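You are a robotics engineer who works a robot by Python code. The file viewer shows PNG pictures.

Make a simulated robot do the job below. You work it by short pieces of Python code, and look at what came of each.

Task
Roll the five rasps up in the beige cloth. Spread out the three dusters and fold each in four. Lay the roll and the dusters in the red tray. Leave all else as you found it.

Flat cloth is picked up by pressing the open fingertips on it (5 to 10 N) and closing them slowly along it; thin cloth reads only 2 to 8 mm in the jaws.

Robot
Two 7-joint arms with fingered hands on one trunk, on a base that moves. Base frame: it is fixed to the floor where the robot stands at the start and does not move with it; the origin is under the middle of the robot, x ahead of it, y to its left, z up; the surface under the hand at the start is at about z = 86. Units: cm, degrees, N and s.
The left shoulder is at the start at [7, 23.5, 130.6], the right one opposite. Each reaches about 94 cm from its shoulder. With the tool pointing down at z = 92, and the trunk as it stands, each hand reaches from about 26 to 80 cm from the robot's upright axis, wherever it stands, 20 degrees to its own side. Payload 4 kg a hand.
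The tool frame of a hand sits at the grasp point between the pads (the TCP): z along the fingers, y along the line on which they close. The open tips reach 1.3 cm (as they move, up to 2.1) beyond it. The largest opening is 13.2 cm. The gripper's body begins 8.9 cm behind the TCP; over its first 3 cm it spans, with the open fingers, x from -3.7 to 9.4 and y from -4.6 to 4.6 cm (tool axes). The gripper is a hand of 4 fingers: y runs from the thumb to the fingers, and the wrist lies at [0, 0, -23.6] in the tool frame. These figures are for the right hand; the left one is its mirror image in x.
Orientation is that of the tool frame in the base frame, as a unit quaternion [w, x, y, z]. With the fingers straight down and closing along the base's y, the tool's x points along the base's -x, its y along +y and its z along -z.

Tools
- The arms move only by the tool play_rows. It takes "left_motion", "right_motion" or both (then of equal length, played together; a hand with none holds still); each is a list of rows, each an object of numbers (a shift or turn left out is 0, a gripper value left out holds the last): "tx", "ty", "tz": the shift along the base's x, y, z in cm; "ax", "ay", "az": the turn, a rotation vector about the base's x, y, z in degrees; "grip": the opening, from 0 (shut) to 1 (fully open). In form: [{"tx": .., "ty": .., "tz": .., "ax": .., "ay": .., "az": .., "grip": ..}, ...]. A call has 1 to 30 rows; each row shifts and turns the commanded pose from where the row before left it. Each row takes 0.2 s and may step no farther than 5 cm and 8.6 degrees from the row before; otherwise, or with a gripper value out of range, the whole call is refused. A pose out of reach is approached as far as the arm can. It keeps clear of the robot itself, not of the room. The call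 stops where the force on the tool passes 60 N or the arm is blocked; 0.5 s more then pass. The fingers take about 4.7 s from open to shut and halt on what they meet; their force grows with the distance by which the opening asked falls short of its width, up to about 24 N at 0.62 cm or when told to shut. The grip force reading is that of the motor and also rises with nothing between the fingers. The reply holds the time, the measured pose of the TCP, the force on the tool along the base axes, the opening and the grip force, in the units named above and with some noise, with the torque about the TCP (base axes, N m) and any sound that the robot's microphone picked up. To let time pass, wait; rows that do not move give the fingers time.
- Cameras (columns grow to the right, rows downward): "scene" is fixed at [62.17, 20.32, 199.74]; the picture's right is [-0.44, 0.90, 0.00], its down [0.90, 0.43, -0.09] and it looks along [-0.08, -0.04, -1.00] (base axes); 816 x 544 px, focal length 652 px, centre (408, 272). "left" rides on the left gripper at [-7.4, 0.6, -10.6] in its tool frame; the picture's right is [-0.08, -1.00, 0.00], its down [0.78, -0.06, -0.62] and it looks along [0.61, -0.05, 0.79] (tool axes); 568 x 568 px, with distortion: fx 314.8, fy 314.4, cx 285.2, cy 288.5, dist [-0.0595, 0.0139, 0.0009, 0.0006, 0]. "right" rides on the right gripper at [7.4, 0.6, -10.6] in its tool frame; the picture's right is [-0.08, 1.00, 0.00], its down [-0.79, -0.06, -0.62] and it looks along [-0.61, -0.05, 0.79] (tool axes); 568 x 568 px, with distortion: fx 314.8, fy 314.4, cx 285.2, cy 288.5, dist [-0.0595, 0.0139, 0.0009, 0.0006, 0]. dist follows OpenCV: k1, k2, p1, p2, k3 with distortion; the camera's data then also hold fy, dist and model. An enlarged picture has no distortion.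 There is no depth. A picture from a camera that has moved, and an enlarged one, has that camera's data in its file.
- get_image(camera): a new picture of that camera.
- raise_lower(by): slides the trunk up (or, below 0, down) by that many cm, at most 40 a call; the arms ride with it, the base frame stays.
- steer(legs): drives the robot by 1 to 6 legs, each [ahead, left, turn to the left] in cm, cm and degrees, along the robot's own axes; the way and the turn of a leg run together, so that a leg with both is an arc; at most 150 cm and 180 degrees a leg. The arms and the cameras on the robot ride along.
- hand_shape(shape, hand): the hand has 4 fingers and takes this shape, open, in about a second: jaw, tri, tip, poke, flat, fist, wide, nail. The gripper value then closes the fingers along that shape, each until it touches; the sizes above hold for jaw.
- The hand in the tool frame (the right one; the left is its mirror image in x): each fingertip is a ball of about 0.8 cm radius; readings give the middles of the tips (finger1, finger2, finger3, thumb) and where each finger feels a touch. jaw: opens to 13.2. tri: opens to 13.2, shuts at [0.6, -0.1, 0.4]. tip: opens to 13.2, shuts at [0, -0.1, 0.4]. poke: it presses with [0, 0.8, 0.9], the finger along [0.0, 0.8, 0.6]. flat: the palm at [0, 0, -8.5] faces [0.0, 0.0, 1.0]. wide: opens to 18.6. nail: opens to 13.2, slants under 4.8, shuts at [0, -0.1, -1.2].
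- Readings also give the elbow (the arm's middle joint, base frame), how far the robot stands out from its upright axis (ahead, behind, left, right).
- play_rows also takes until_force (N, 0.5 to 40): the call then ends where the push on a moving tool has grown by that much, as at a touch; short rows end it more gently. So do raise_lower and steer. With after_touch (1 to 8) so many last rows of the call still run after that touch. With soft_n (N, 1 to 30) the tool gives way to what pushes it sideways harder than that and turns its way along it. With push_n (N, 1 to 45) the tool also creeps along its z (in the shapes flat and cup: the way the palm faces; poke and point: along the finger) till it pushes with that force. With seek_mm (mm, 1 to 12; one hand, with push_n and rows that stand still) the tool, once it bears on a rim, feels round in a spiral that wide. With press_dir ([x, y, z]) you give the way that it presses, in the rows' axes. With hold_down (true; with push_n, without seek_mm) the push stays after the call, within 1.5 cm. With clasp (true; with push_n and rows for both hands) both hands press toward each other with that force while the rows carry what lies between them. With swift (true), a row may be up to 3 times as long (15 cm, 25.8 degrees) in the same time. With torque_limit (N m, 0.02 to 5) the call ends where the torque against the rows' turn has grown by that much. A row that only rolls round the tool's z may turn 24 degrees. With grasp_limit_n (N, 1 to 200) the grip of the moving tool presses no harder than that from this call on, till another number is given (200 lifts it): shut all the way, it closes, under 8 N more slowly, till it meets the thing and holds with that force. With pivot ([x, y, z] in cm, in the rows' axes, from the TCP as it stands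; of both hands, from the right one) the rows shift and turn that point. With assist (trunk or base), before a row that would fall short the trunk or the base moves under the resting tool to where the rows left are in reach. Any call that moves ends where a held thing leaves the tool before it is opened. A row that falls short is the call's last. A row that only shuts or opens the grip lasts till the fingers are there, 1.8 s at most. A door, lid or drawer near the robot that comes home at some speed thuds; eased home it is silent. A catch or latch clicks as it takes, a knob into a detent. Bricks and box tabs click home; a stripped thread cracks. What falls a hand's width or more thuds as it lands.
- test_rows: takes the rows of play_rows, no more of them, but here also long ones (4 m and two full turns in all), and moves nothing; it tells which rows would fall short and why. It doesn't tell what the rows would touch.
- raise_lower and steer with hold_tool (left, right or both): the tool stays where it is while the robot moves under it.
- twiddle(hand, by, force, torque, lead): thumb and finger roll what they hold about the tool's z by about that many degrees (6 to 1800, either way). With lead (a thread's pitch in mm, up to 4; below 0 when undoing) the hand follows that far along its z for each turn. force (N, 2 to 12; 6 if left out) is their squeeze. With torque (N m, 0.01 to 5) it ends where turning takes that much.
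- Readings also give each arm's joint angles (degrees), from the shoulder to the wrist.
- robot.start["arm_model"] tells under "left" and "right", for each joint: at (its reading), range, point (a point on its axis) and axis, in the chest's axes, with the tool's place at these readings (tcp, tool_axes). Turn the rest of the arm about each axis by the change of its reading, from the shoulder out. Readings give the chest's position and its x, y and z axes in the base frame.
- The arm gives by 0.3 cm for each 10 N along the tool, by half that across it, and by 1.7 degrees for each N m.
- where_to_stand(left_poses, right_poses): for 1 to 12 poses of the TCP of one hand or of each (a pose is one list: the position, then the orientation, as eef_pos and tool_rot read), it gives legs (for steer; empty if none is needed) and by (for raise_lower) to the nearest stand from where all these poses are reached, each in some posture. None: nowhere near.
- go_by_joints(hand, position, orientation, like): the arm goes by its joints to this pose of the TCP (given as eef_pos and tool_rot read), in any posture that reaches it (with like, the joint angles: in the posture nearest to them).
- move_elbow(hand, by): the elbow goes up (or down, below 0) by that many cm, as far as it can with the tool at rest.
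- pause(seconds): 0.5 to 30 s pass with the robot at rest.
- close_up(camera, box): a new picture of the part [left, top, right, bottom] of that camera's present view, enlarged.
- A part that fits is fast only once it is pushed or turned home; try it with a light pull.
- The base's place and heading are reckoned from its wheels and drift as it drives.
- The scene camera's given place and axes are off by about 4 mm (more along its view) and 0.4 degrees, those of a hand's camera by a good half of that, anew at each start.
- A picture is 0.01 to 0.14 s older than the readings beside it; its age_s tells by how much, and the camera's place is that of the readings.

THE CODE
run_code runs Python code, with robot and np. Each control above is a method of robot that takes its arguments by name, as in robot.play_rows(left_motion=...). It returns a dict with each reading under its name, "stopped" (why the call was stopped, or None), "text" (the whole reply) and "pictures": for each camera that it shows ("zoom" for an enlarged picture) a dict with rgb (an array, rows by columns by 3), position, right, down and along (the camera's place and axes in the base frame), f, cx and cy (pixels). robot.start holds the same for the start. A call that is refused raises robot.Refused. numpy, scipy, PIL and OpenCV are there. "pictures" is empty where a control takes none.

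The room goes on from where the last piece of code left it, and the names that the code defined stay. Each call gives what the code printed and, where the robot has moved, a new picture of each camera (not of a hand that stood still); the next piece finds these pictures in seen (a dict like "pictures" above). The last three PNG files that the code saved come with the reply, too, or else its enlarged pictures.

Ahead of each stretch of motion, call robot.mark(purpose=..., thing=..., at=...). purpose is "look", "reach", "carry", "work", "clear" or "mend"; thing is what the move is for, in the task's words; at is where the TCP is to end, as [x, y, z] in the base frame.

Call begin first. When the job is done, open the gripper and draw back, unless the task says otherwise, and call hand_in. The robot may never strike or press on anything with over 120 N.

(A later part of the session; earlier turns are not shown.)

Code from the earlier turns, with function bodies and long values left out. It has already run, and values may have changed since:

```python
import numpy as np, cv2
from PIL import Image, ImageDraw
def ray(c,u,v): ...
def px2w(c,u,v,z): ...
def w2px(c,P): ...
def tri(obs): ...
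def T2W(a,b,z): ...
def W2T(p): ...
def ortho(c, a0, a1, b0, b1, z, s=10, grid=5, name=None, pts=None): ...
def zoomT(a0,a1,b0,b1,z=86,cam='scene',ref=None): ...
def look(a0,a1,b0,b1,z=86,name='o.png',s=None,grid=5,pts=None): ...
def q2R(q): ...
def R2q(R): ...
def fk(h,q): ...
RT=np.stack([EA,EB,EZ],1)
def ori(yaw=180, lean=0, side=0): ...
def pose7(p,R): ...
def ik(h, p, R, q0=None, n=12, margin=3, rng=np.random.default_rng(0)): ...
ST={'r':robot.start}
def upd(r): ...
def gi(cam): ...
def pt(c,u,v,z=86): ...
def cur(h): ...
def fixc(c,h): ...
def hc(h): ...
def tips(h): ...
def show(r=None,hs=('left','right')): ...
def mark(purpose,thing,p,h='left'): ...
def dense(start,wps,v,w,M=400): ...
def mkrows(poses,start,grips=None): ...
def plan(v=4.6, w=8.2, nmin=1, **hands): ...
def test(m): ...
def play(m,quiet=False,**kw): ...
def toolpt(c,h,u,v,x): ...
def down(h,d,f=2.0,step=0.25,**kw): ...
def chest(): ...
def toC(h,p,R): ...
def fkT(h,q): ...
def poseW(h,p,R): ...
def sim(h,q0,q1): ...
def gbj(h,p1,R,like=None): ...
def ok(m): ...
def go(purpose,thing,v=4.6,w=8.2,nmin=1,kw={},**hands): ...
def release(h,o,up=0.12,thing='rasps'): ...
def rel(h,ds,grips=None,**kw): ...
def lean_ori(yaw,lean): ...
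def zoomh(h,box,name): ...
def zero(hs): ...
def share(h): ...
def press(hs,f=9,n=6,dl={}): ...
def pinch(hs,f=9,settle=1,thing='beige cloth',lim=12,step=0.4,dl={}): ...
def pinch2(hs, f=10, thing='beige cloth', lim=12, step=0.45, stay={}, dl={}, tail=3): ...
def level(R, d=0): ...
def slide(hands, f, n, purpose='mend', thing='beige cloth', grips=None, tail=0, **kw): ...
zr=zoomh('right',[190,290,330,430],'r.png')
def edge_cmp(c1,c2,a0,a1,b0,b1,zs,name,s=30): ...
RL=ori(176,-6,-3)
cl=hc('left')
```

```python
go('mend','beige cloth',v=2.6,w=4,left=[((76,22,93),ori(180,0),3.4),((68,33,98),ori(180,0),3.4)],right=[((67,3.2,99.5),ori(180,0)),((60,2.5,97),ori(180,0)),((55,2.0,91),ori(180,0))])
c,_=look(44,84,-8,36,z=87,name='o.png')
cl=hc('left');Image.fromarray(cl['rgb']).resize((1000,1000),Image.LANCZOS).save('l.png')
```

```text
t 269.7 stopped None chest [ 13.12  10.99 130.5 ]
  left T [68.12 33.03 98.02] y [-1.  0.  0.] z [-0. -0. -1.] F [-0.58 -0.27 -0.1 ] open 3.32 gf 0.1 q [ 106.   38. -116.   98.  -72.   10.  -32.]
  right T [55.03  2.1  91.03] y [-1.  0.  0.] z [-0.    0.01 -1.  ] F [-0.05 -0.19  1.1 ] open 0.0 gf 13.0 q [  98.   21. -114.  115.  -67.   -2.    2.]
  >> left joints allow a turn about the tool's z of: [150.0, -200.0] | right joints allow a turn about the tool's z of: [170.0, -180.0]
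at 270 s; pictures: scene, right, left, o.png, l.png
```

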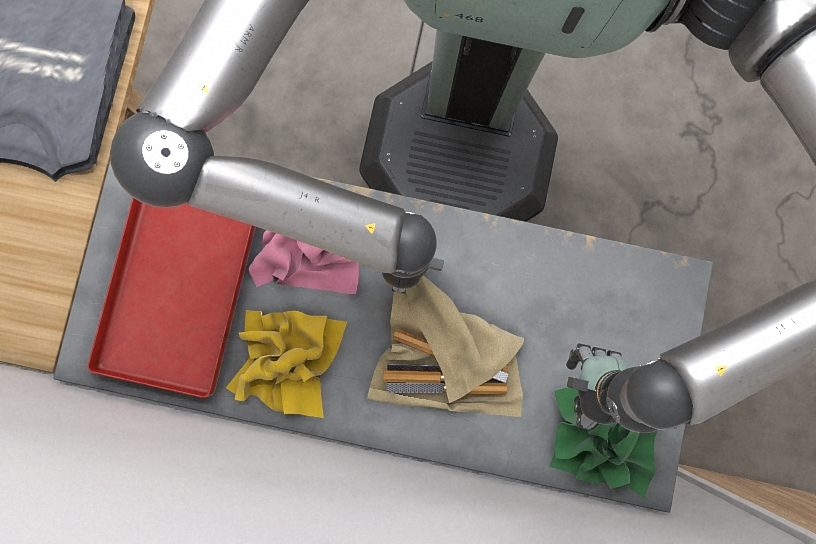

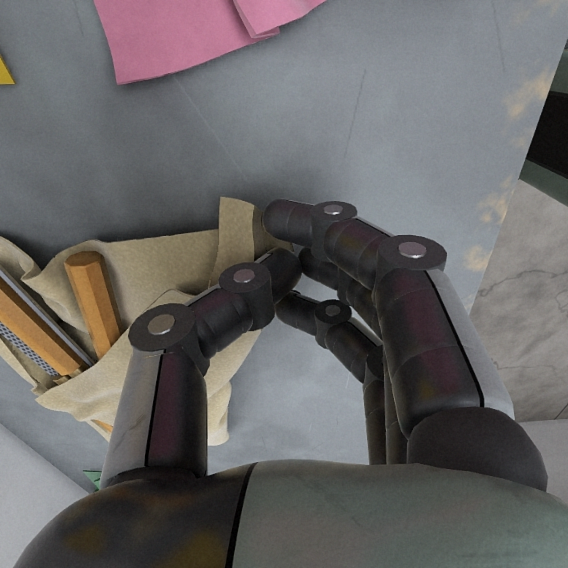

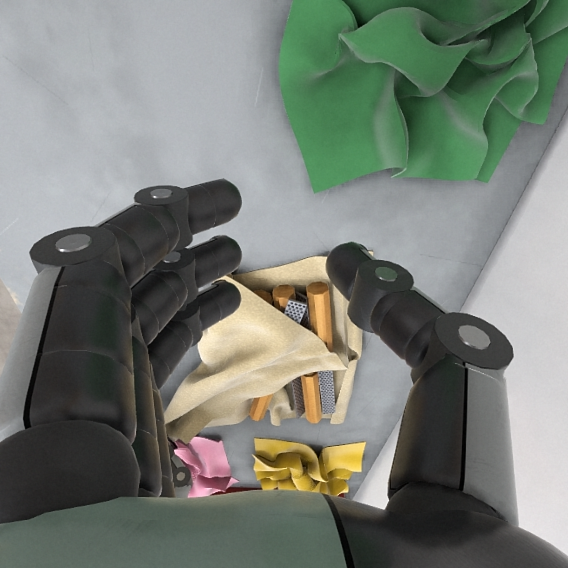

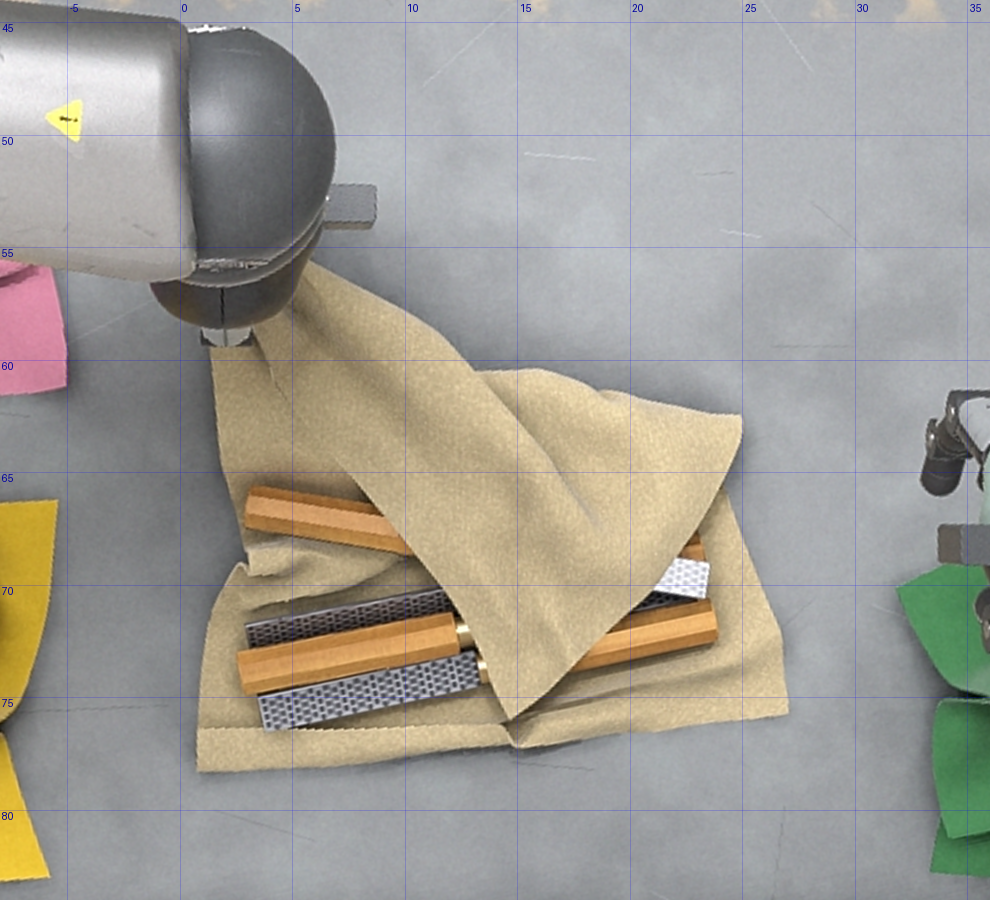

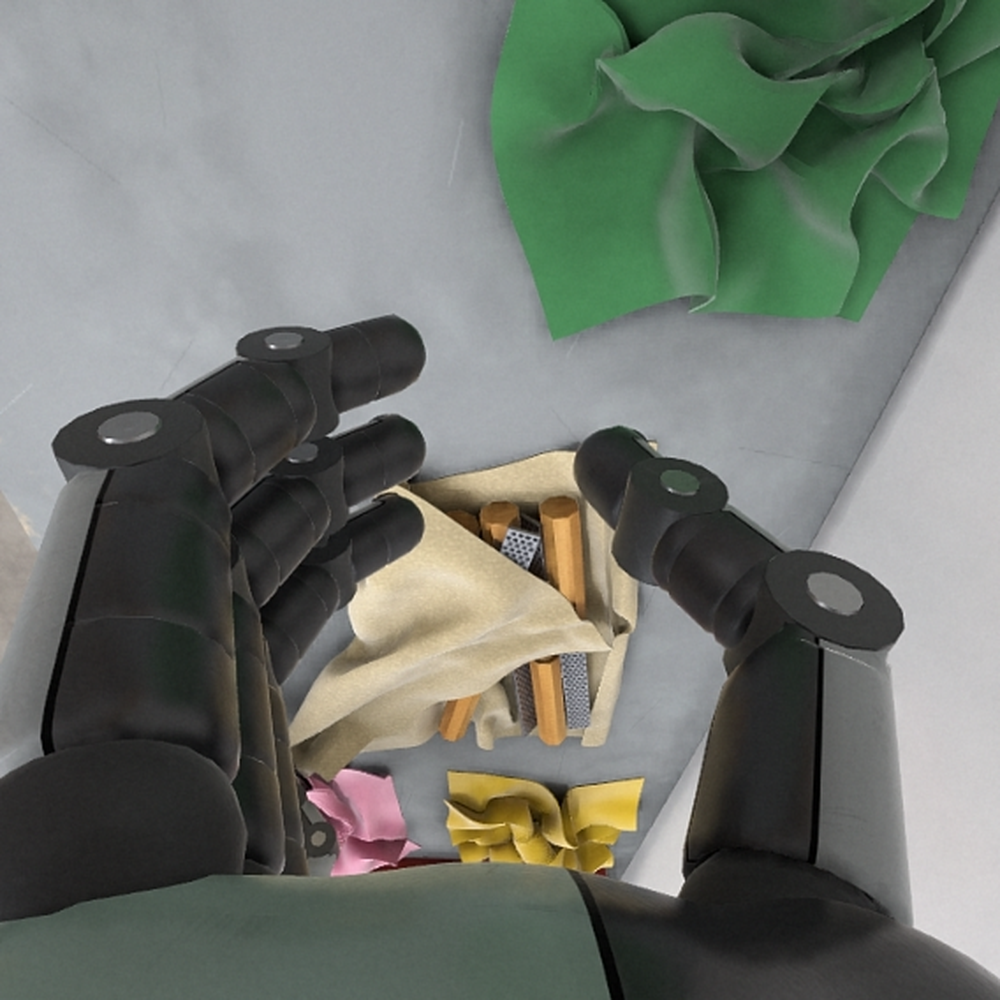

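```python
import scipy.ndimage as ndi
def zoomH(h,a0,a1,b0,b1,z0=86,z1=91):
    c=hc(h);P=np.array([T2W(a,b,z) for a in (a0,a1) for b in (b0,b1) for z in (z0,z1)]);uv=w2px(c,P)
    x0,y0=np.clip(np.nanmin(uv,0),0,567);x1,y1=np.clip(np.nanmax(uv,0),1,568)
    cx,cy=(x0+x1)/2,(y0+y1)/2;hw=max(x1-x0,y1-y0)/2;hw=min(hw,283)
    cx=np.clip(cx,hw,568-hw);cy=np.clip(cy,hw,568-hw)
    z=robot.close_up(camera=h,box=[int(cx-hw),int(cy-hw),int(cx+hw),int(cy+hw)])['pictures']['zoom'];return fixc(z,h)
def sweep(c1,c2,a0,a1,b0,b1,zs,s=20,win=9,hp=4):
    S=[]
    for z in zs:
        A=ortho(c1,a0,a1,b0,b1,z,s=s,grid=0).astype(np.float32).mean(2);B=ortho(c2,a0,a1,b0,b1,z,s=s,grid=0).astype(np.float32).mean(2)
        g=lambda x,k: cv2.GaussianBlur(x,(0,0),k)
        A=g(A,0.9)-g(A,hp);B=g(B,0.9)-g(B,hp);A=np.clip(A,-6,6);B=np.clip(B,-6,6)
        S.append(g(A*B,win)/np.sqrt(g(A*A,win)*g(B*B,win)+1e-2))
    S=np.array(S);k=S.argmax(0);return np.array(zs)[k],S.max(0)
def showH(H,Q,base,a0,a1,b0,b1,s,name,thr=0.35,z0=86,z1=92,step=2):
    col=cv2.applyColorMap(np.clip((H-z0)/(z1-z0)*255,0,255).astype(np.uint8),cv2.COLORMAP_JET)[...,::-1]
    im=np.where((Q>thr)[...,None],0.45*col+0.55*base,base).astype(np.uint8)
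    I=Image.fromarray(im).resize((im.shape[1]*2,im.shape[0]*2));d=ImageDraw.Draw(I)
    for a in np.arange(a0+1,a1,step):
        d.text((0,(a-a0)*s*2-5),'%g'%a,fill=(255,255,255))
        for b in np.arange(b0+1,b1,step):
            i,j=int((a-a0)*s),int((b-b0)*s)
            if Q[i,j]>thr: d.text((j*2-8,i*2-5),'%.1f'%(H[i,j]-86),fill=(0,0,0))
    for b in np.arange(b0+1,b1,step): d.text(((b-b0)*s*2-5,0),'%g'%b,fill=(255,255,255))
    I.save(name)
box=(57,79,3,27)
cs=zoomT(*box,88);zl=zoomH('left',*box)
H,Q=sweep(cs,zl,*box,np.arange(85.6,92.5,0.08))
showH(H,Q,ortho(cs,*box,88,s=20,grid=0),*box,20,'o.png',step=1.5)
Image.fromarray(zl['rgb']).resize((900,900)).save('l.png')
```

```text
at 270 s; pictures: o.png, l.png
```

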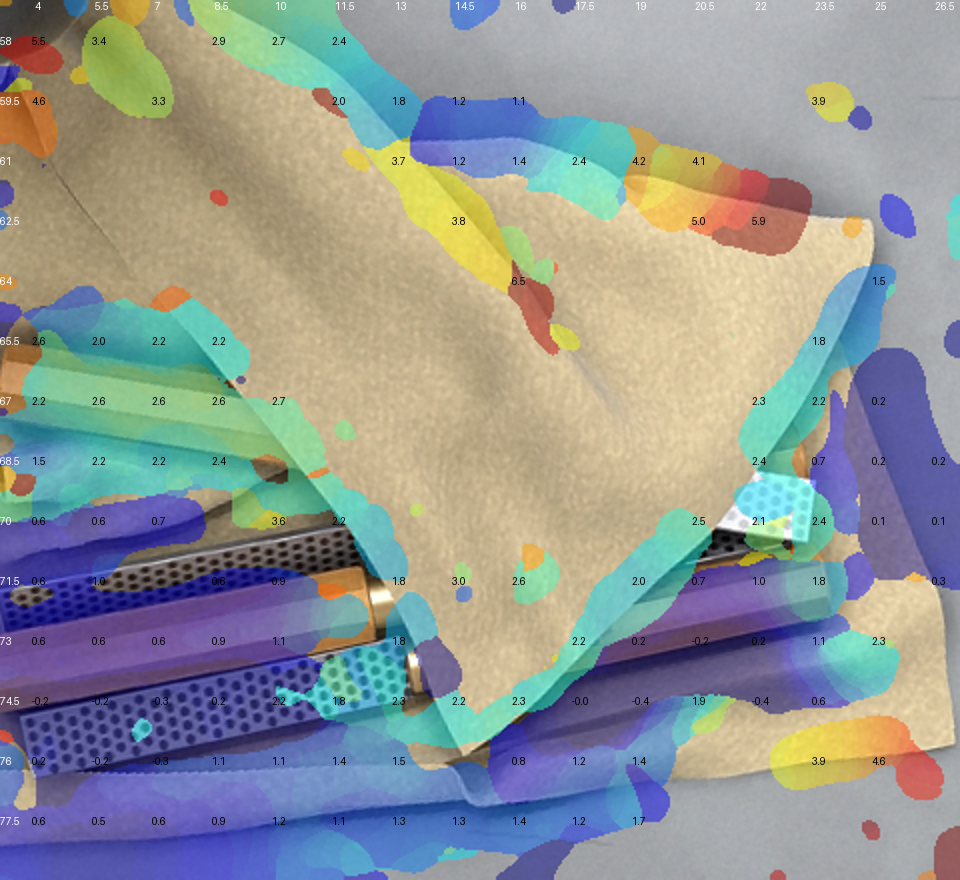

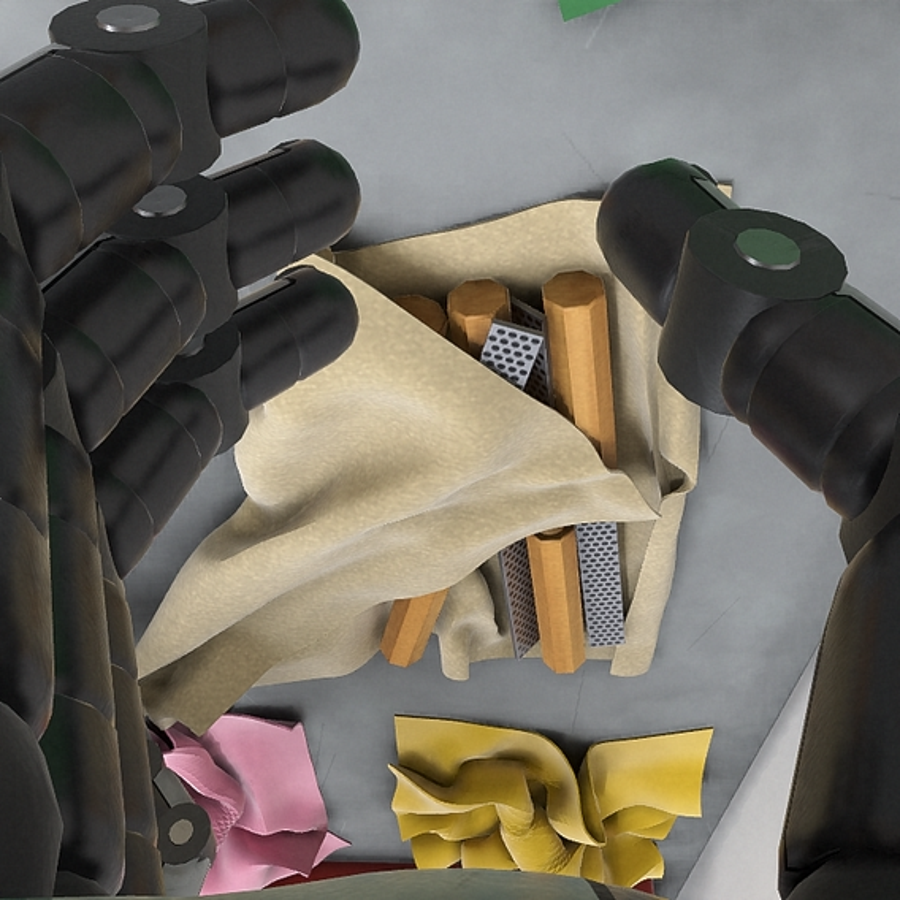

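```python
go('mend','beige cloth',v=3,w=6,left=[((70.2,13.0,95.5),ori(123,0),5.0)],right=[((55.5,2.3,97.5),ori(180,0))])
c,_=look(50,84,-4,32,z=88.5,name='o.png')
cl=hc('left');Image.fromarray(cl['rgb']).resize((1000,1000),Image.LANCZOS).save('l.png')
cr=hc('right');Image.fromarray(cr['rgb']).resize((1000,1000),Image.LANCZOS).save('r.png')
```

```text
t 273.1 stopped None chest [ 13.14  10.89 130.41]
  left T [70.08 13.02 95.57] y [-0.54  0.84  0.  ] z [ 0.  0. -1.] F [-0.29  0.07  0.  ] open 4.86 gf 0.1 q [ 104.    8. -119.   82.  -65.   17.  -72.]
  right T [55.48  2.2  97.51] y [-1.  0. -0.] z [ 0. -0. -1.] F [-0.17  0.14  0.2 ] open 0.0 gf 13.0 q [ 107.   21. -111.  118.  -70.    6.    6.]
  >> left joints allow a turn about the tool's z of: [110.0, -250.0] | right joints allow a turn about the tool's z of: [170.0, -180.0]
at 273 s; pictures: scene, right, left, o.png, l.png, r.png
```

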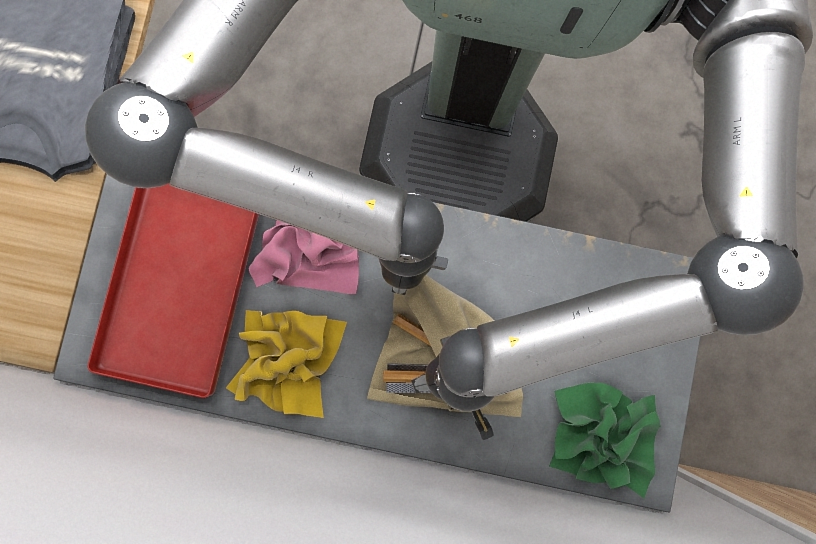

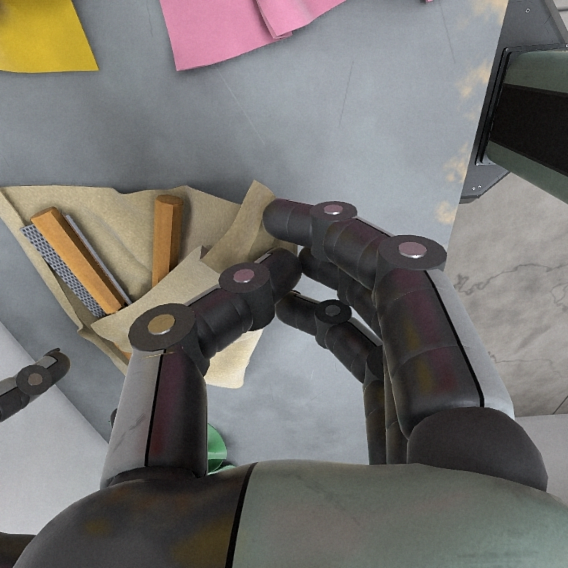

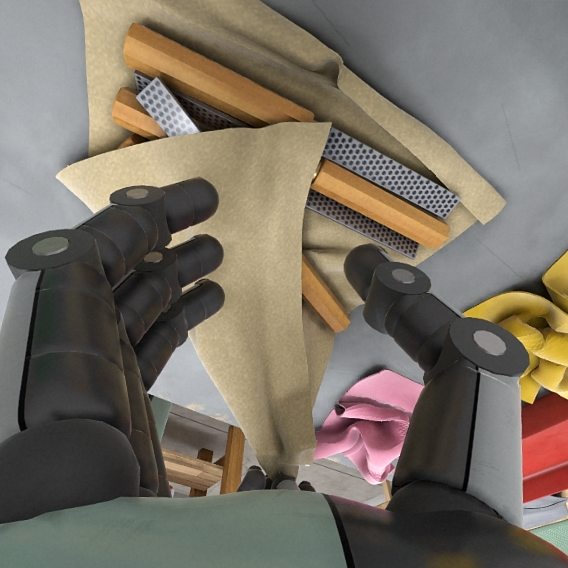

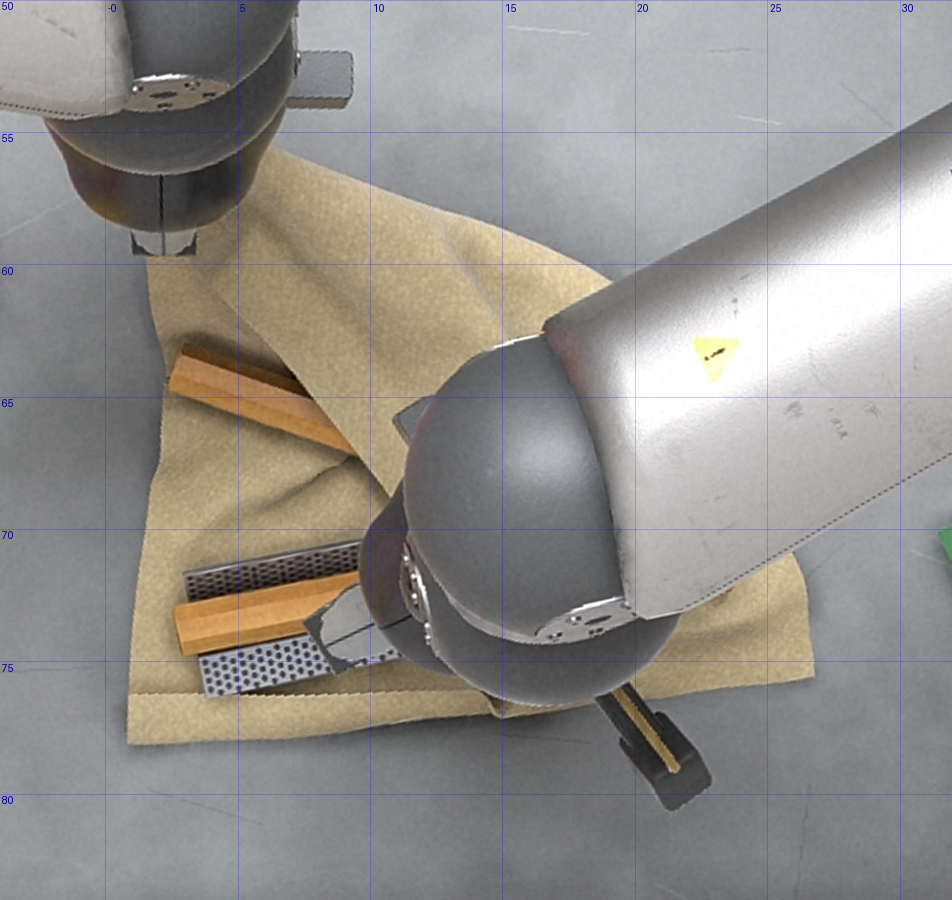

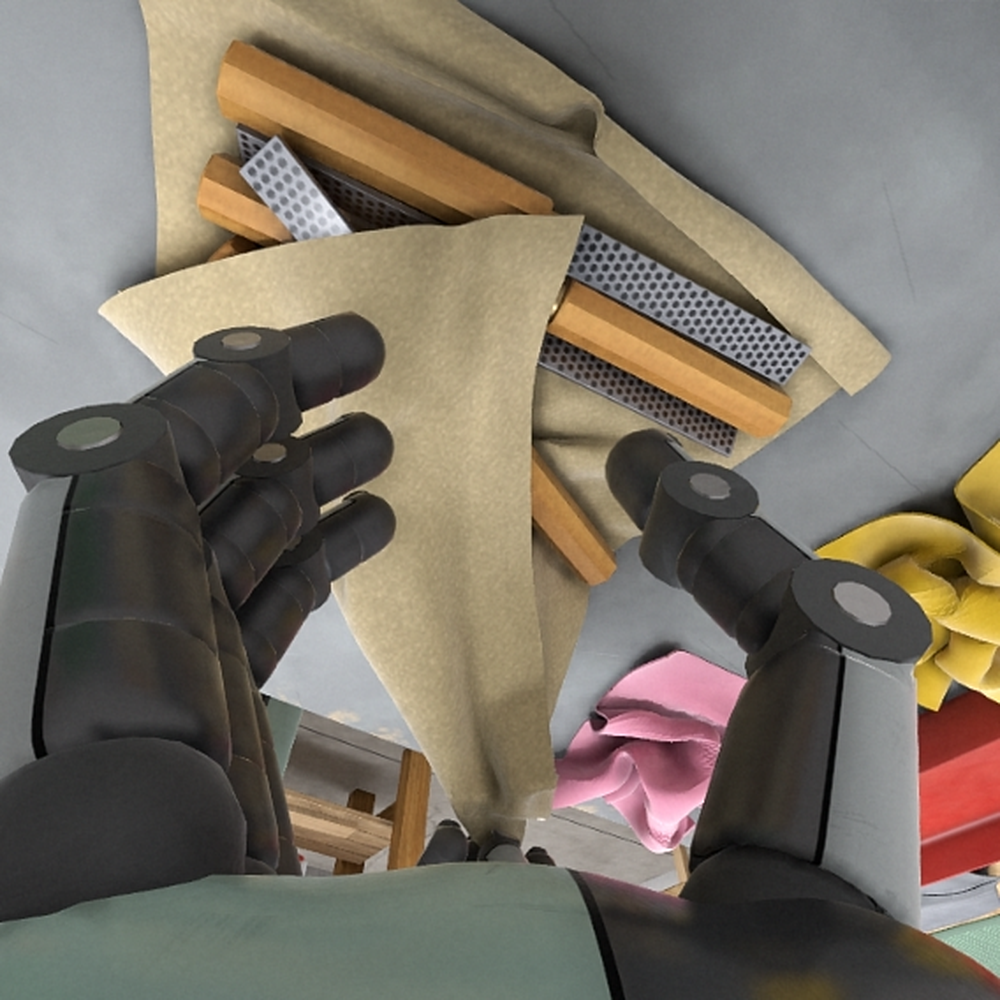

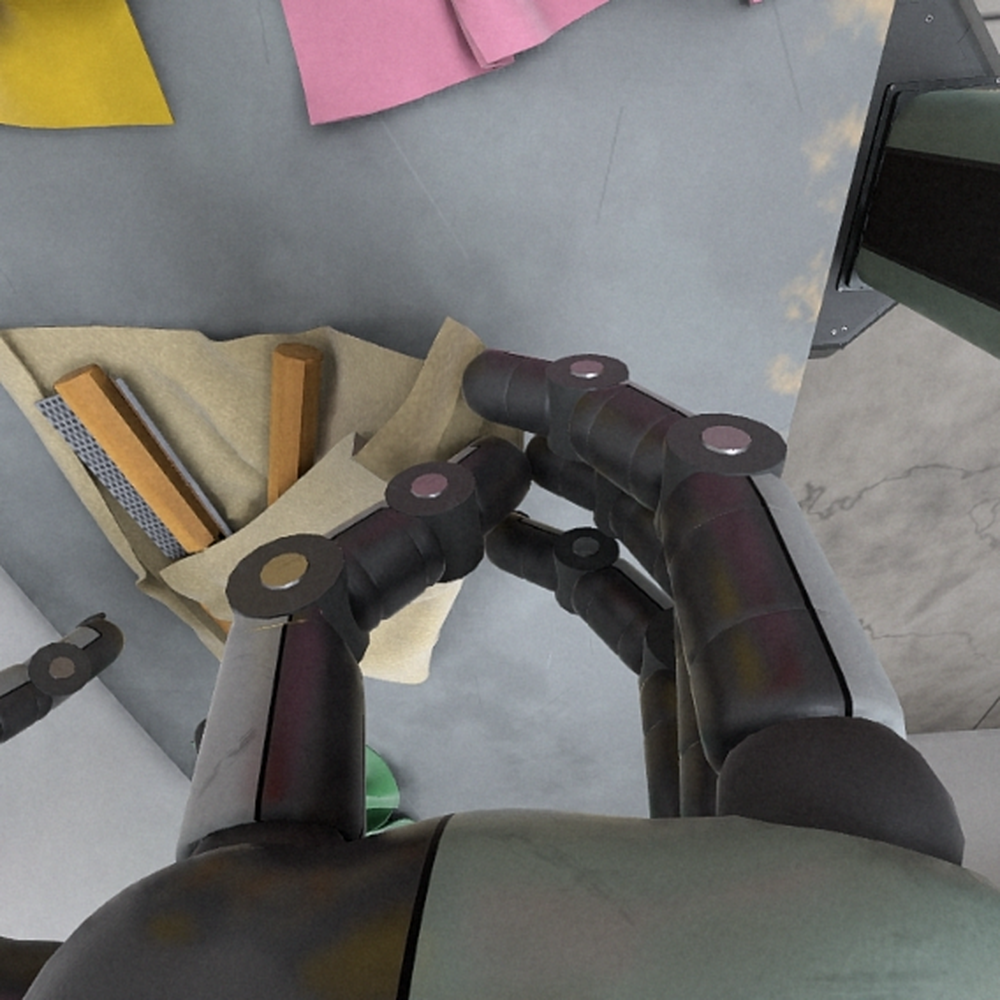

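```python
def along(c1,pts1,c2,poly2,zs=np.arange(85.5,104,0.05)):
    poly2=np.array(poly2,float);t=np.linspace(0,len(poly2)-1,400);D=np.stack([np.interp(t,np.arange(len(poly2)),poly2[:,i]) for i in (0,1)],1)
    for p in pts1:
        P=np.array([px2w(c1,p[0],p[1],z) for z in zs]);uv=w2px(c2,P);d=np.linalg.norm(uv[:,None]-D[None],axis=2).min(1);d=np.nan_to_num(d,nan=1e3);k=d.argmin()
        print(np.round(p),np.round(W2T(P[k]),2),round(d[k],1))
k=0.568
along(cl,np.array([(585,215),(567,275),(545,325),(535,365),(532,450),(532,530),(540,620)])*k,cr,np.array([(160,572),(190,558),(225,540),(275,500),(320,462),(355,433)])*k)
```

```text
[332. 122.] [74.96 13.53 87.5 ] 2.7
[322. 156.] [73.33 12.89 87.9 ] 0.1
[310. 185.] [71.58 12.31 87.55] 0.1
[304. 207.] [70.27 11.68 87.6 ] 0.1
[302. 256.] [67.76  9.81 88.25] 0.2
[302. 301.] [65.26  7.83 89.15] 0.1
[307. 352.] [62.91  5.6  91.05] 0.2
at 273 s; pictures: none, as the robot has not moved
```

```python
RL=ori(101,0,16)
go('mend','beige cloth',v=1.5,w=5,left=[((68.9,12.2,91.5),RL,4.4)])
zero(['left'])
print(tips('left'))
cl=hc('left');a=ortho(cl,60,78,2,24,87.6,s=40,grid=1,name='o.png',pts=list(tips('left')))
```

```text
t 275.2 stopped None chest [ 13.13  10.83 130.41]
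  left T [69.02 12.18 91.48] y [-0.19  0.94  0.27] z [-0.    0.28 -0.96] F [ 0.05  0.19 -0.2 ] open 4.33 gf 0.0 q [ 102.  -11. -130.   70.  -70.   22.  -91.]
  >> left joints allow a turn about the tool's z of: [40.0, -270.0]
[[70.68 15.51 91.89]
 [68.45 15.06 91.81]
 [66.16 14.64 91.71]
 [69.63  9.39 90.37]]
at 275 s; pictures: scene, left, o.png
```

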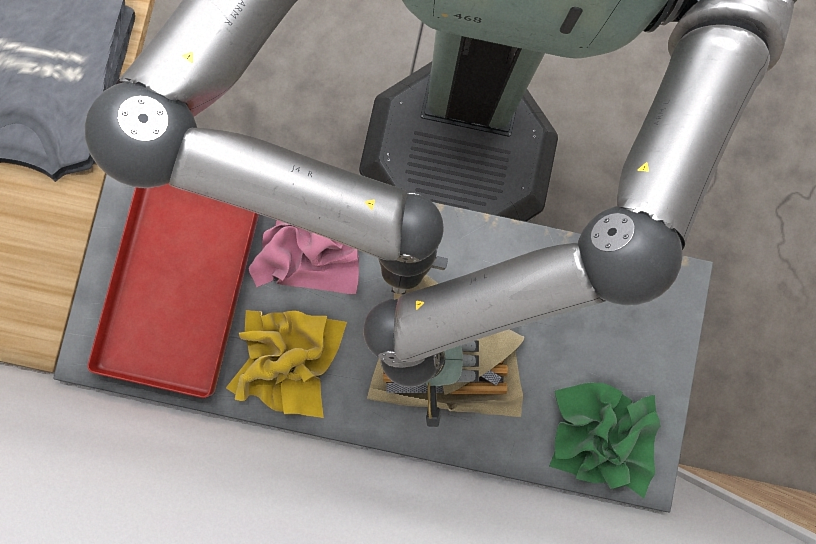

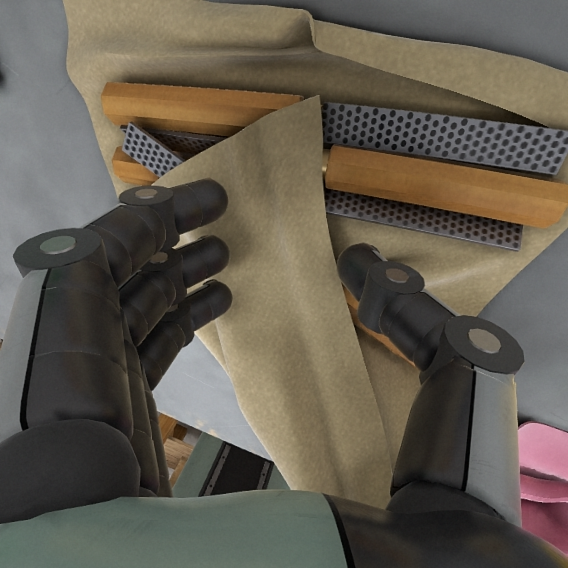

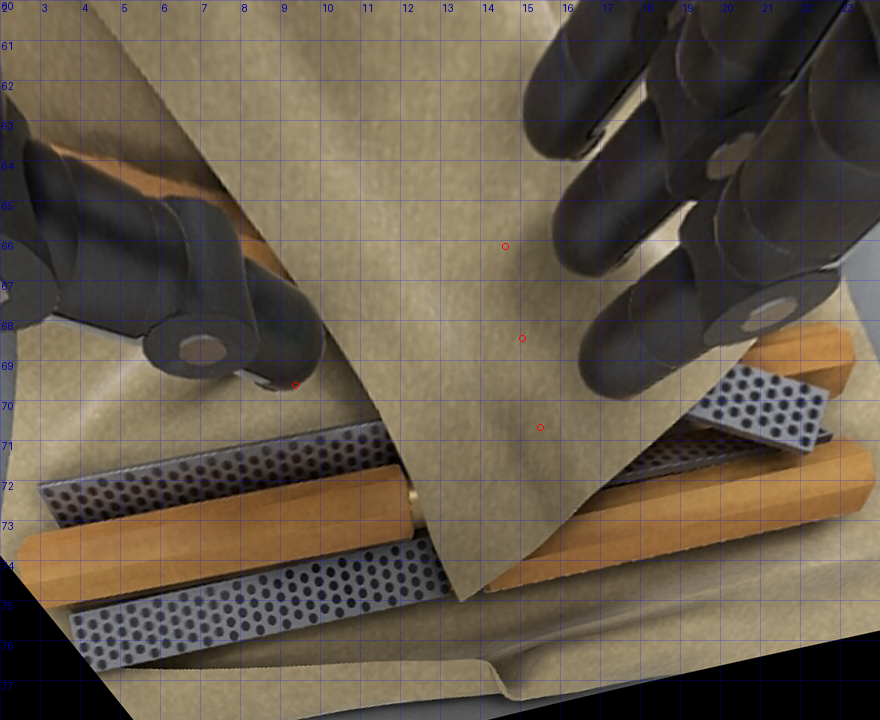

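```python
r=go('mend','beige cloth',v=0.8,w=5,kw=dict(until_force=2.5),left=[((68.75,12.2,88.9),RL,4.4)])
print(tips('left'))
def airpinch(h,stay=0,lim=13,step=0.7,extra=(0,0,0),thing='beige cloth',purpose='work'):
    # close in free air; stay=+1 thumb stands, -1 fingers stand; extra: further shift over the closing
    o=ST['r'][h+'_opening'];R=q2R(ST['r'][h+'_tool_rot']);u=-R[:,1]*stay/2
    n=int(np.ceil((o-1.3)/step));g=list(np.linspace(o,1.3,n+1));rows=[];e=RT@np.array(extra,float)/(n+1)
    for i in range(1,n+1): d=u*(g[i-1]-g[i])+e;rows.append(dict(tx=float(d[0]),ty=float(d[1]),tz=float(d[2]),grip=float(g[i]/13.2)))
    d=u*1.0+e;rows+=[dict(tx=float(d[0]),ty=float(d[1]),tz=float(d[2]),grip=0),{'grip':0},{'grip':0}]
    mark(purpose,thing,cur(h)[0],h);r=upd(robot.play_rows(**{h+'_motion':rows},grasp_limit_n=lim));show(r,[h]);print(r[h+'_fingertips']);return r
if not r['stopped']:
    airpinch('left',stay=-0.75,step=0.55,purpose='mend')
zoomh('left',[150,130,430,410],'l.png')
```

```text
t 276.8 stopped None chest [ 13.15  10.83 130.41]
  left T [68.72 12.21 88.86] y [-0.19  0.94  0.27] z [ 0.    0.28 -0.96] F [-0.14 -0.17 -0.4 ] open 4.33 gf 0.0 q [  99.  -11. -131.   68.  -68.   20.  -91.]
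  >> left joints allow a turn about the tool's z of: [40.0, -270.0]
[[70.41 15.53 89.28]
 [68.17 15.1  89.19]
 [65.88 14.69 89.1 ]
 [69.31  9.42 87.74]]
t 279.0 stopped None chest [ 13.14  10.84 130.41]
  left T [68.38 13.66 89.26] y [-0.19  0.94  0.27] z [ 0.    0.28 -0.96] F [-0.34  0.29  0.  ] open 0.78 gf 13.1 q [ 100.   -9. -131.   72.  -68.   19.  -91.]
  >> left_mean force: [-0.35, -0.04, -0.28] | right_mean force: [-0.17, -0.05, 0.24] | left joints allow a turn about the tool's z of: [40.0, -270.0]
[[-2.33, 0.68, 0.28], [0.02, 0.93, 0.41], [2.34, 0.71, 0.33], [0.01, -0.39, -0.11]]
at 279 s; pictures: scene, left, l.png
```

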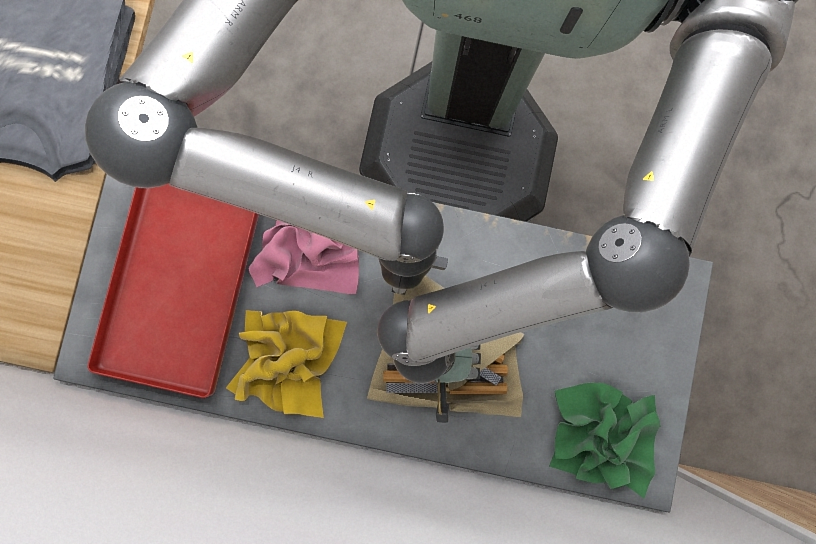

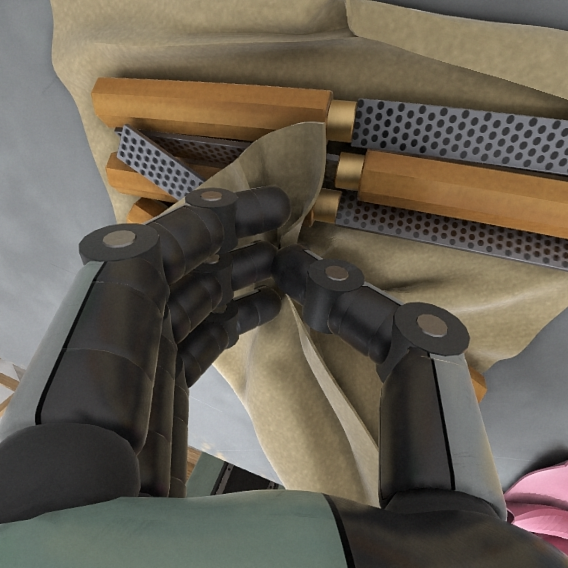

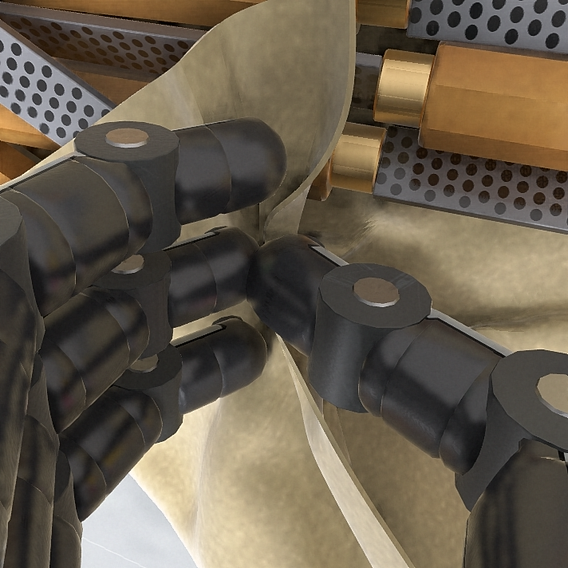

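```python
go('mend','beige cloth',v=2.4,w=7,left=[((65,15.5,94.5),ori(120,0,10)),((56.5,20,95.5),ori(162,0,0)),((48.5,21.0,91.5),ori(180,0))],right=[((54.5,2.5,95.5),ori(180)),((52,2.9,93.5),ori(180)),((49.0,3.2,91),ori(180))])
c,_=look(40,82,-8,36,z=87,name='o.png')
```

```text
t 280.4 stopped stopped in row 5 (left hand): the held thing left the tool; the commanded pose is now the measured one chest [ 13.11  10.95 130.4 ]
  left T [64.89 15.57 94.57] y [-0.51  0.85  0.15] z [-0.    0.17 -0.99] F [-0.12 -0.07 -0.3 ] open 0.0 gf 10.0 q [ 105.    6. -120.   91.  -71.   13.  -67.]
  right T [54.56  2.54 95.5 ] y [-1.   -0.   -0.01] z [ 0.01 -0.   -1.  ] F [-0.12 -0.07  0.1 ] open 0.0 gf 13.0 q [ 104.   20. -112.  119.  -69.    3.    7.]
  >> left joints allow a turn about the tool's z of: [10.0, -240.0] | right joints allow a turn about the tool's z of: [30.0, -180.0] | stopped in row 5 (left hand): the held thing left the tool; the commanded pose is now the measured one
at 280 s; pictures: scene, right, left, o.png
```

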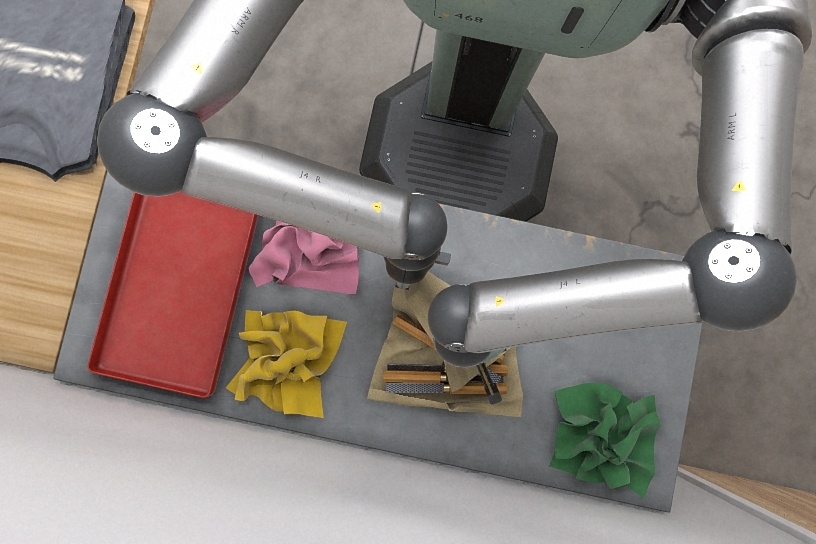

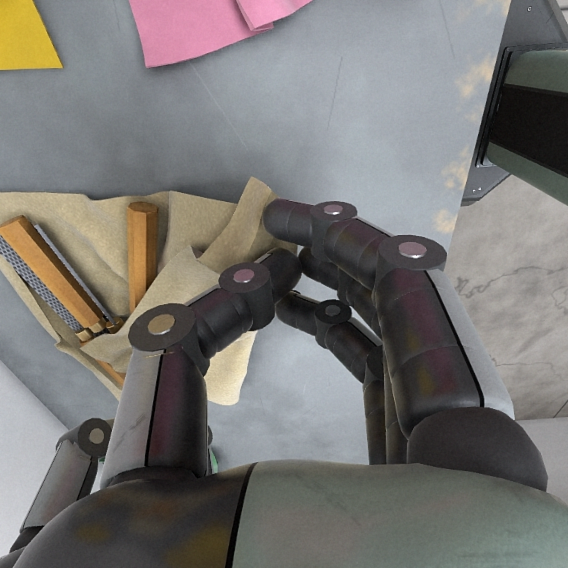

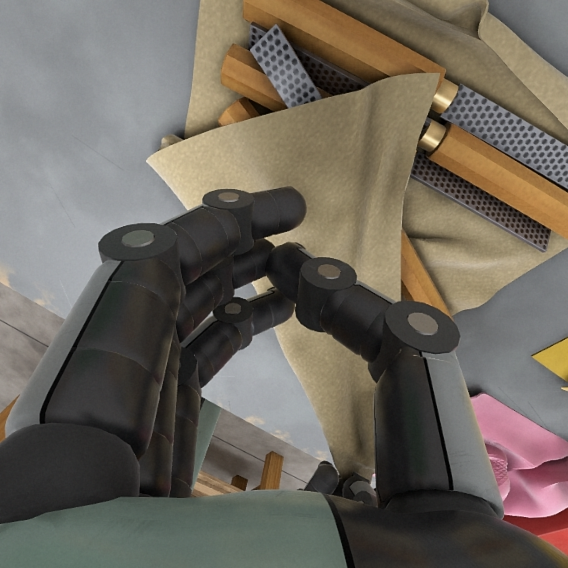

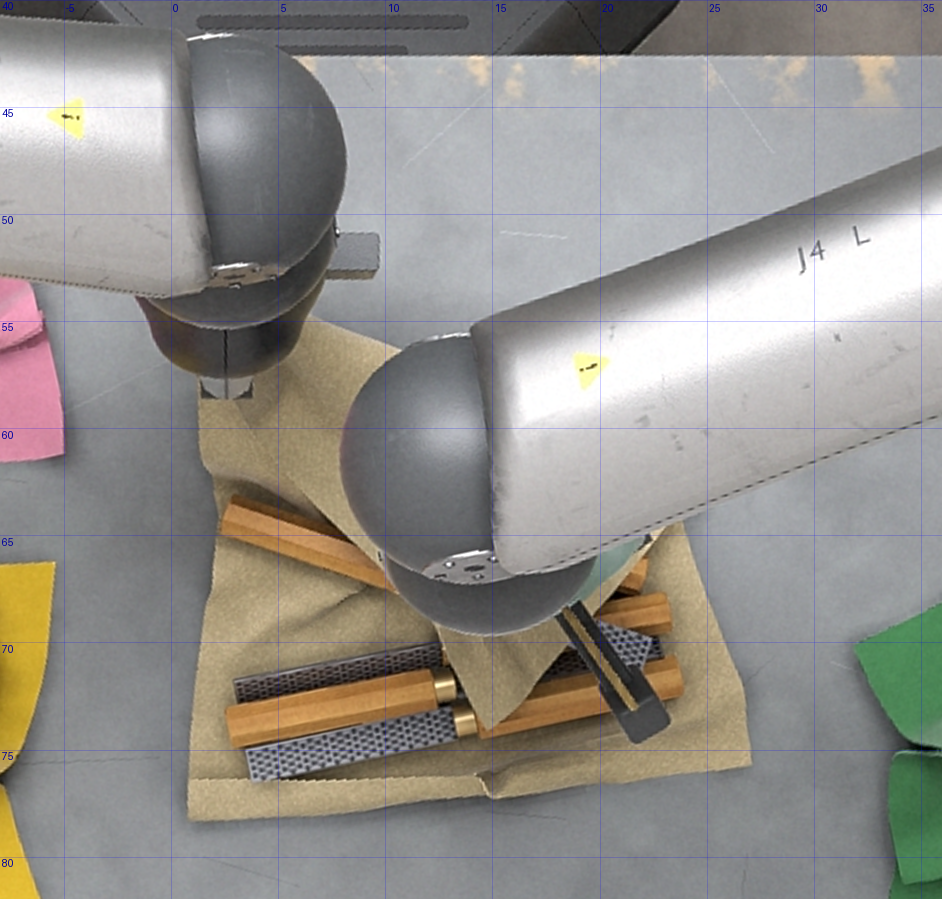

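```python
RL=ori(125,0,0)
go('mend','beige cloth',v=0.6,w=2,nmin=9,left=[((66.0,12.6,94.3),RL,7.0)],right=[((55.5,2.6,99.5),ori(180))])
zero(['left'])
cl=hc('left');Image.fromarray(cl['rgb']).resize((1000,1000),Image.LANCZOS).save('l.png')
cr=hc('right');Image.fromarray(cr['rgb']).resize((1000,1000),Image.LANCZOS).save('r.png')
print(tips('left'))
```

```text
t 283.3 stopped None chest [ 13.15  10.92 130.4 ]
  left T [65.96 12.56 94.27] y [-0.57  0.82 -0.  ] z [ 0. -0. -1.] F [-0.22  0.36  0.  ] open 6.99 gf 0.0 q [ 103.   10. -117.   92.  -65.   12.  -64.]
  right T [55.4   2.67 99.46] y [-1. -0. -0.] z [ 0. -0. -1.] F [-0.22 -0.05  0.3 ] open 0.0 gf 12.9 q [ 108.   21. -109.  119.  -71.    8.    6.]
  >> left joints allow a turn about the tool's z of: [120.0, -240.0] | right joints allow a turn about the tool's z of: [170.0, -180.0]
[[65.36 17.49 93.69]
 [63.55 16.09 93.65]
 [61.56 14.71 93.78]
 [68.5   8.95 93.95]]
at 283 s; pictures: scene, right, left, l.png, r.png
```

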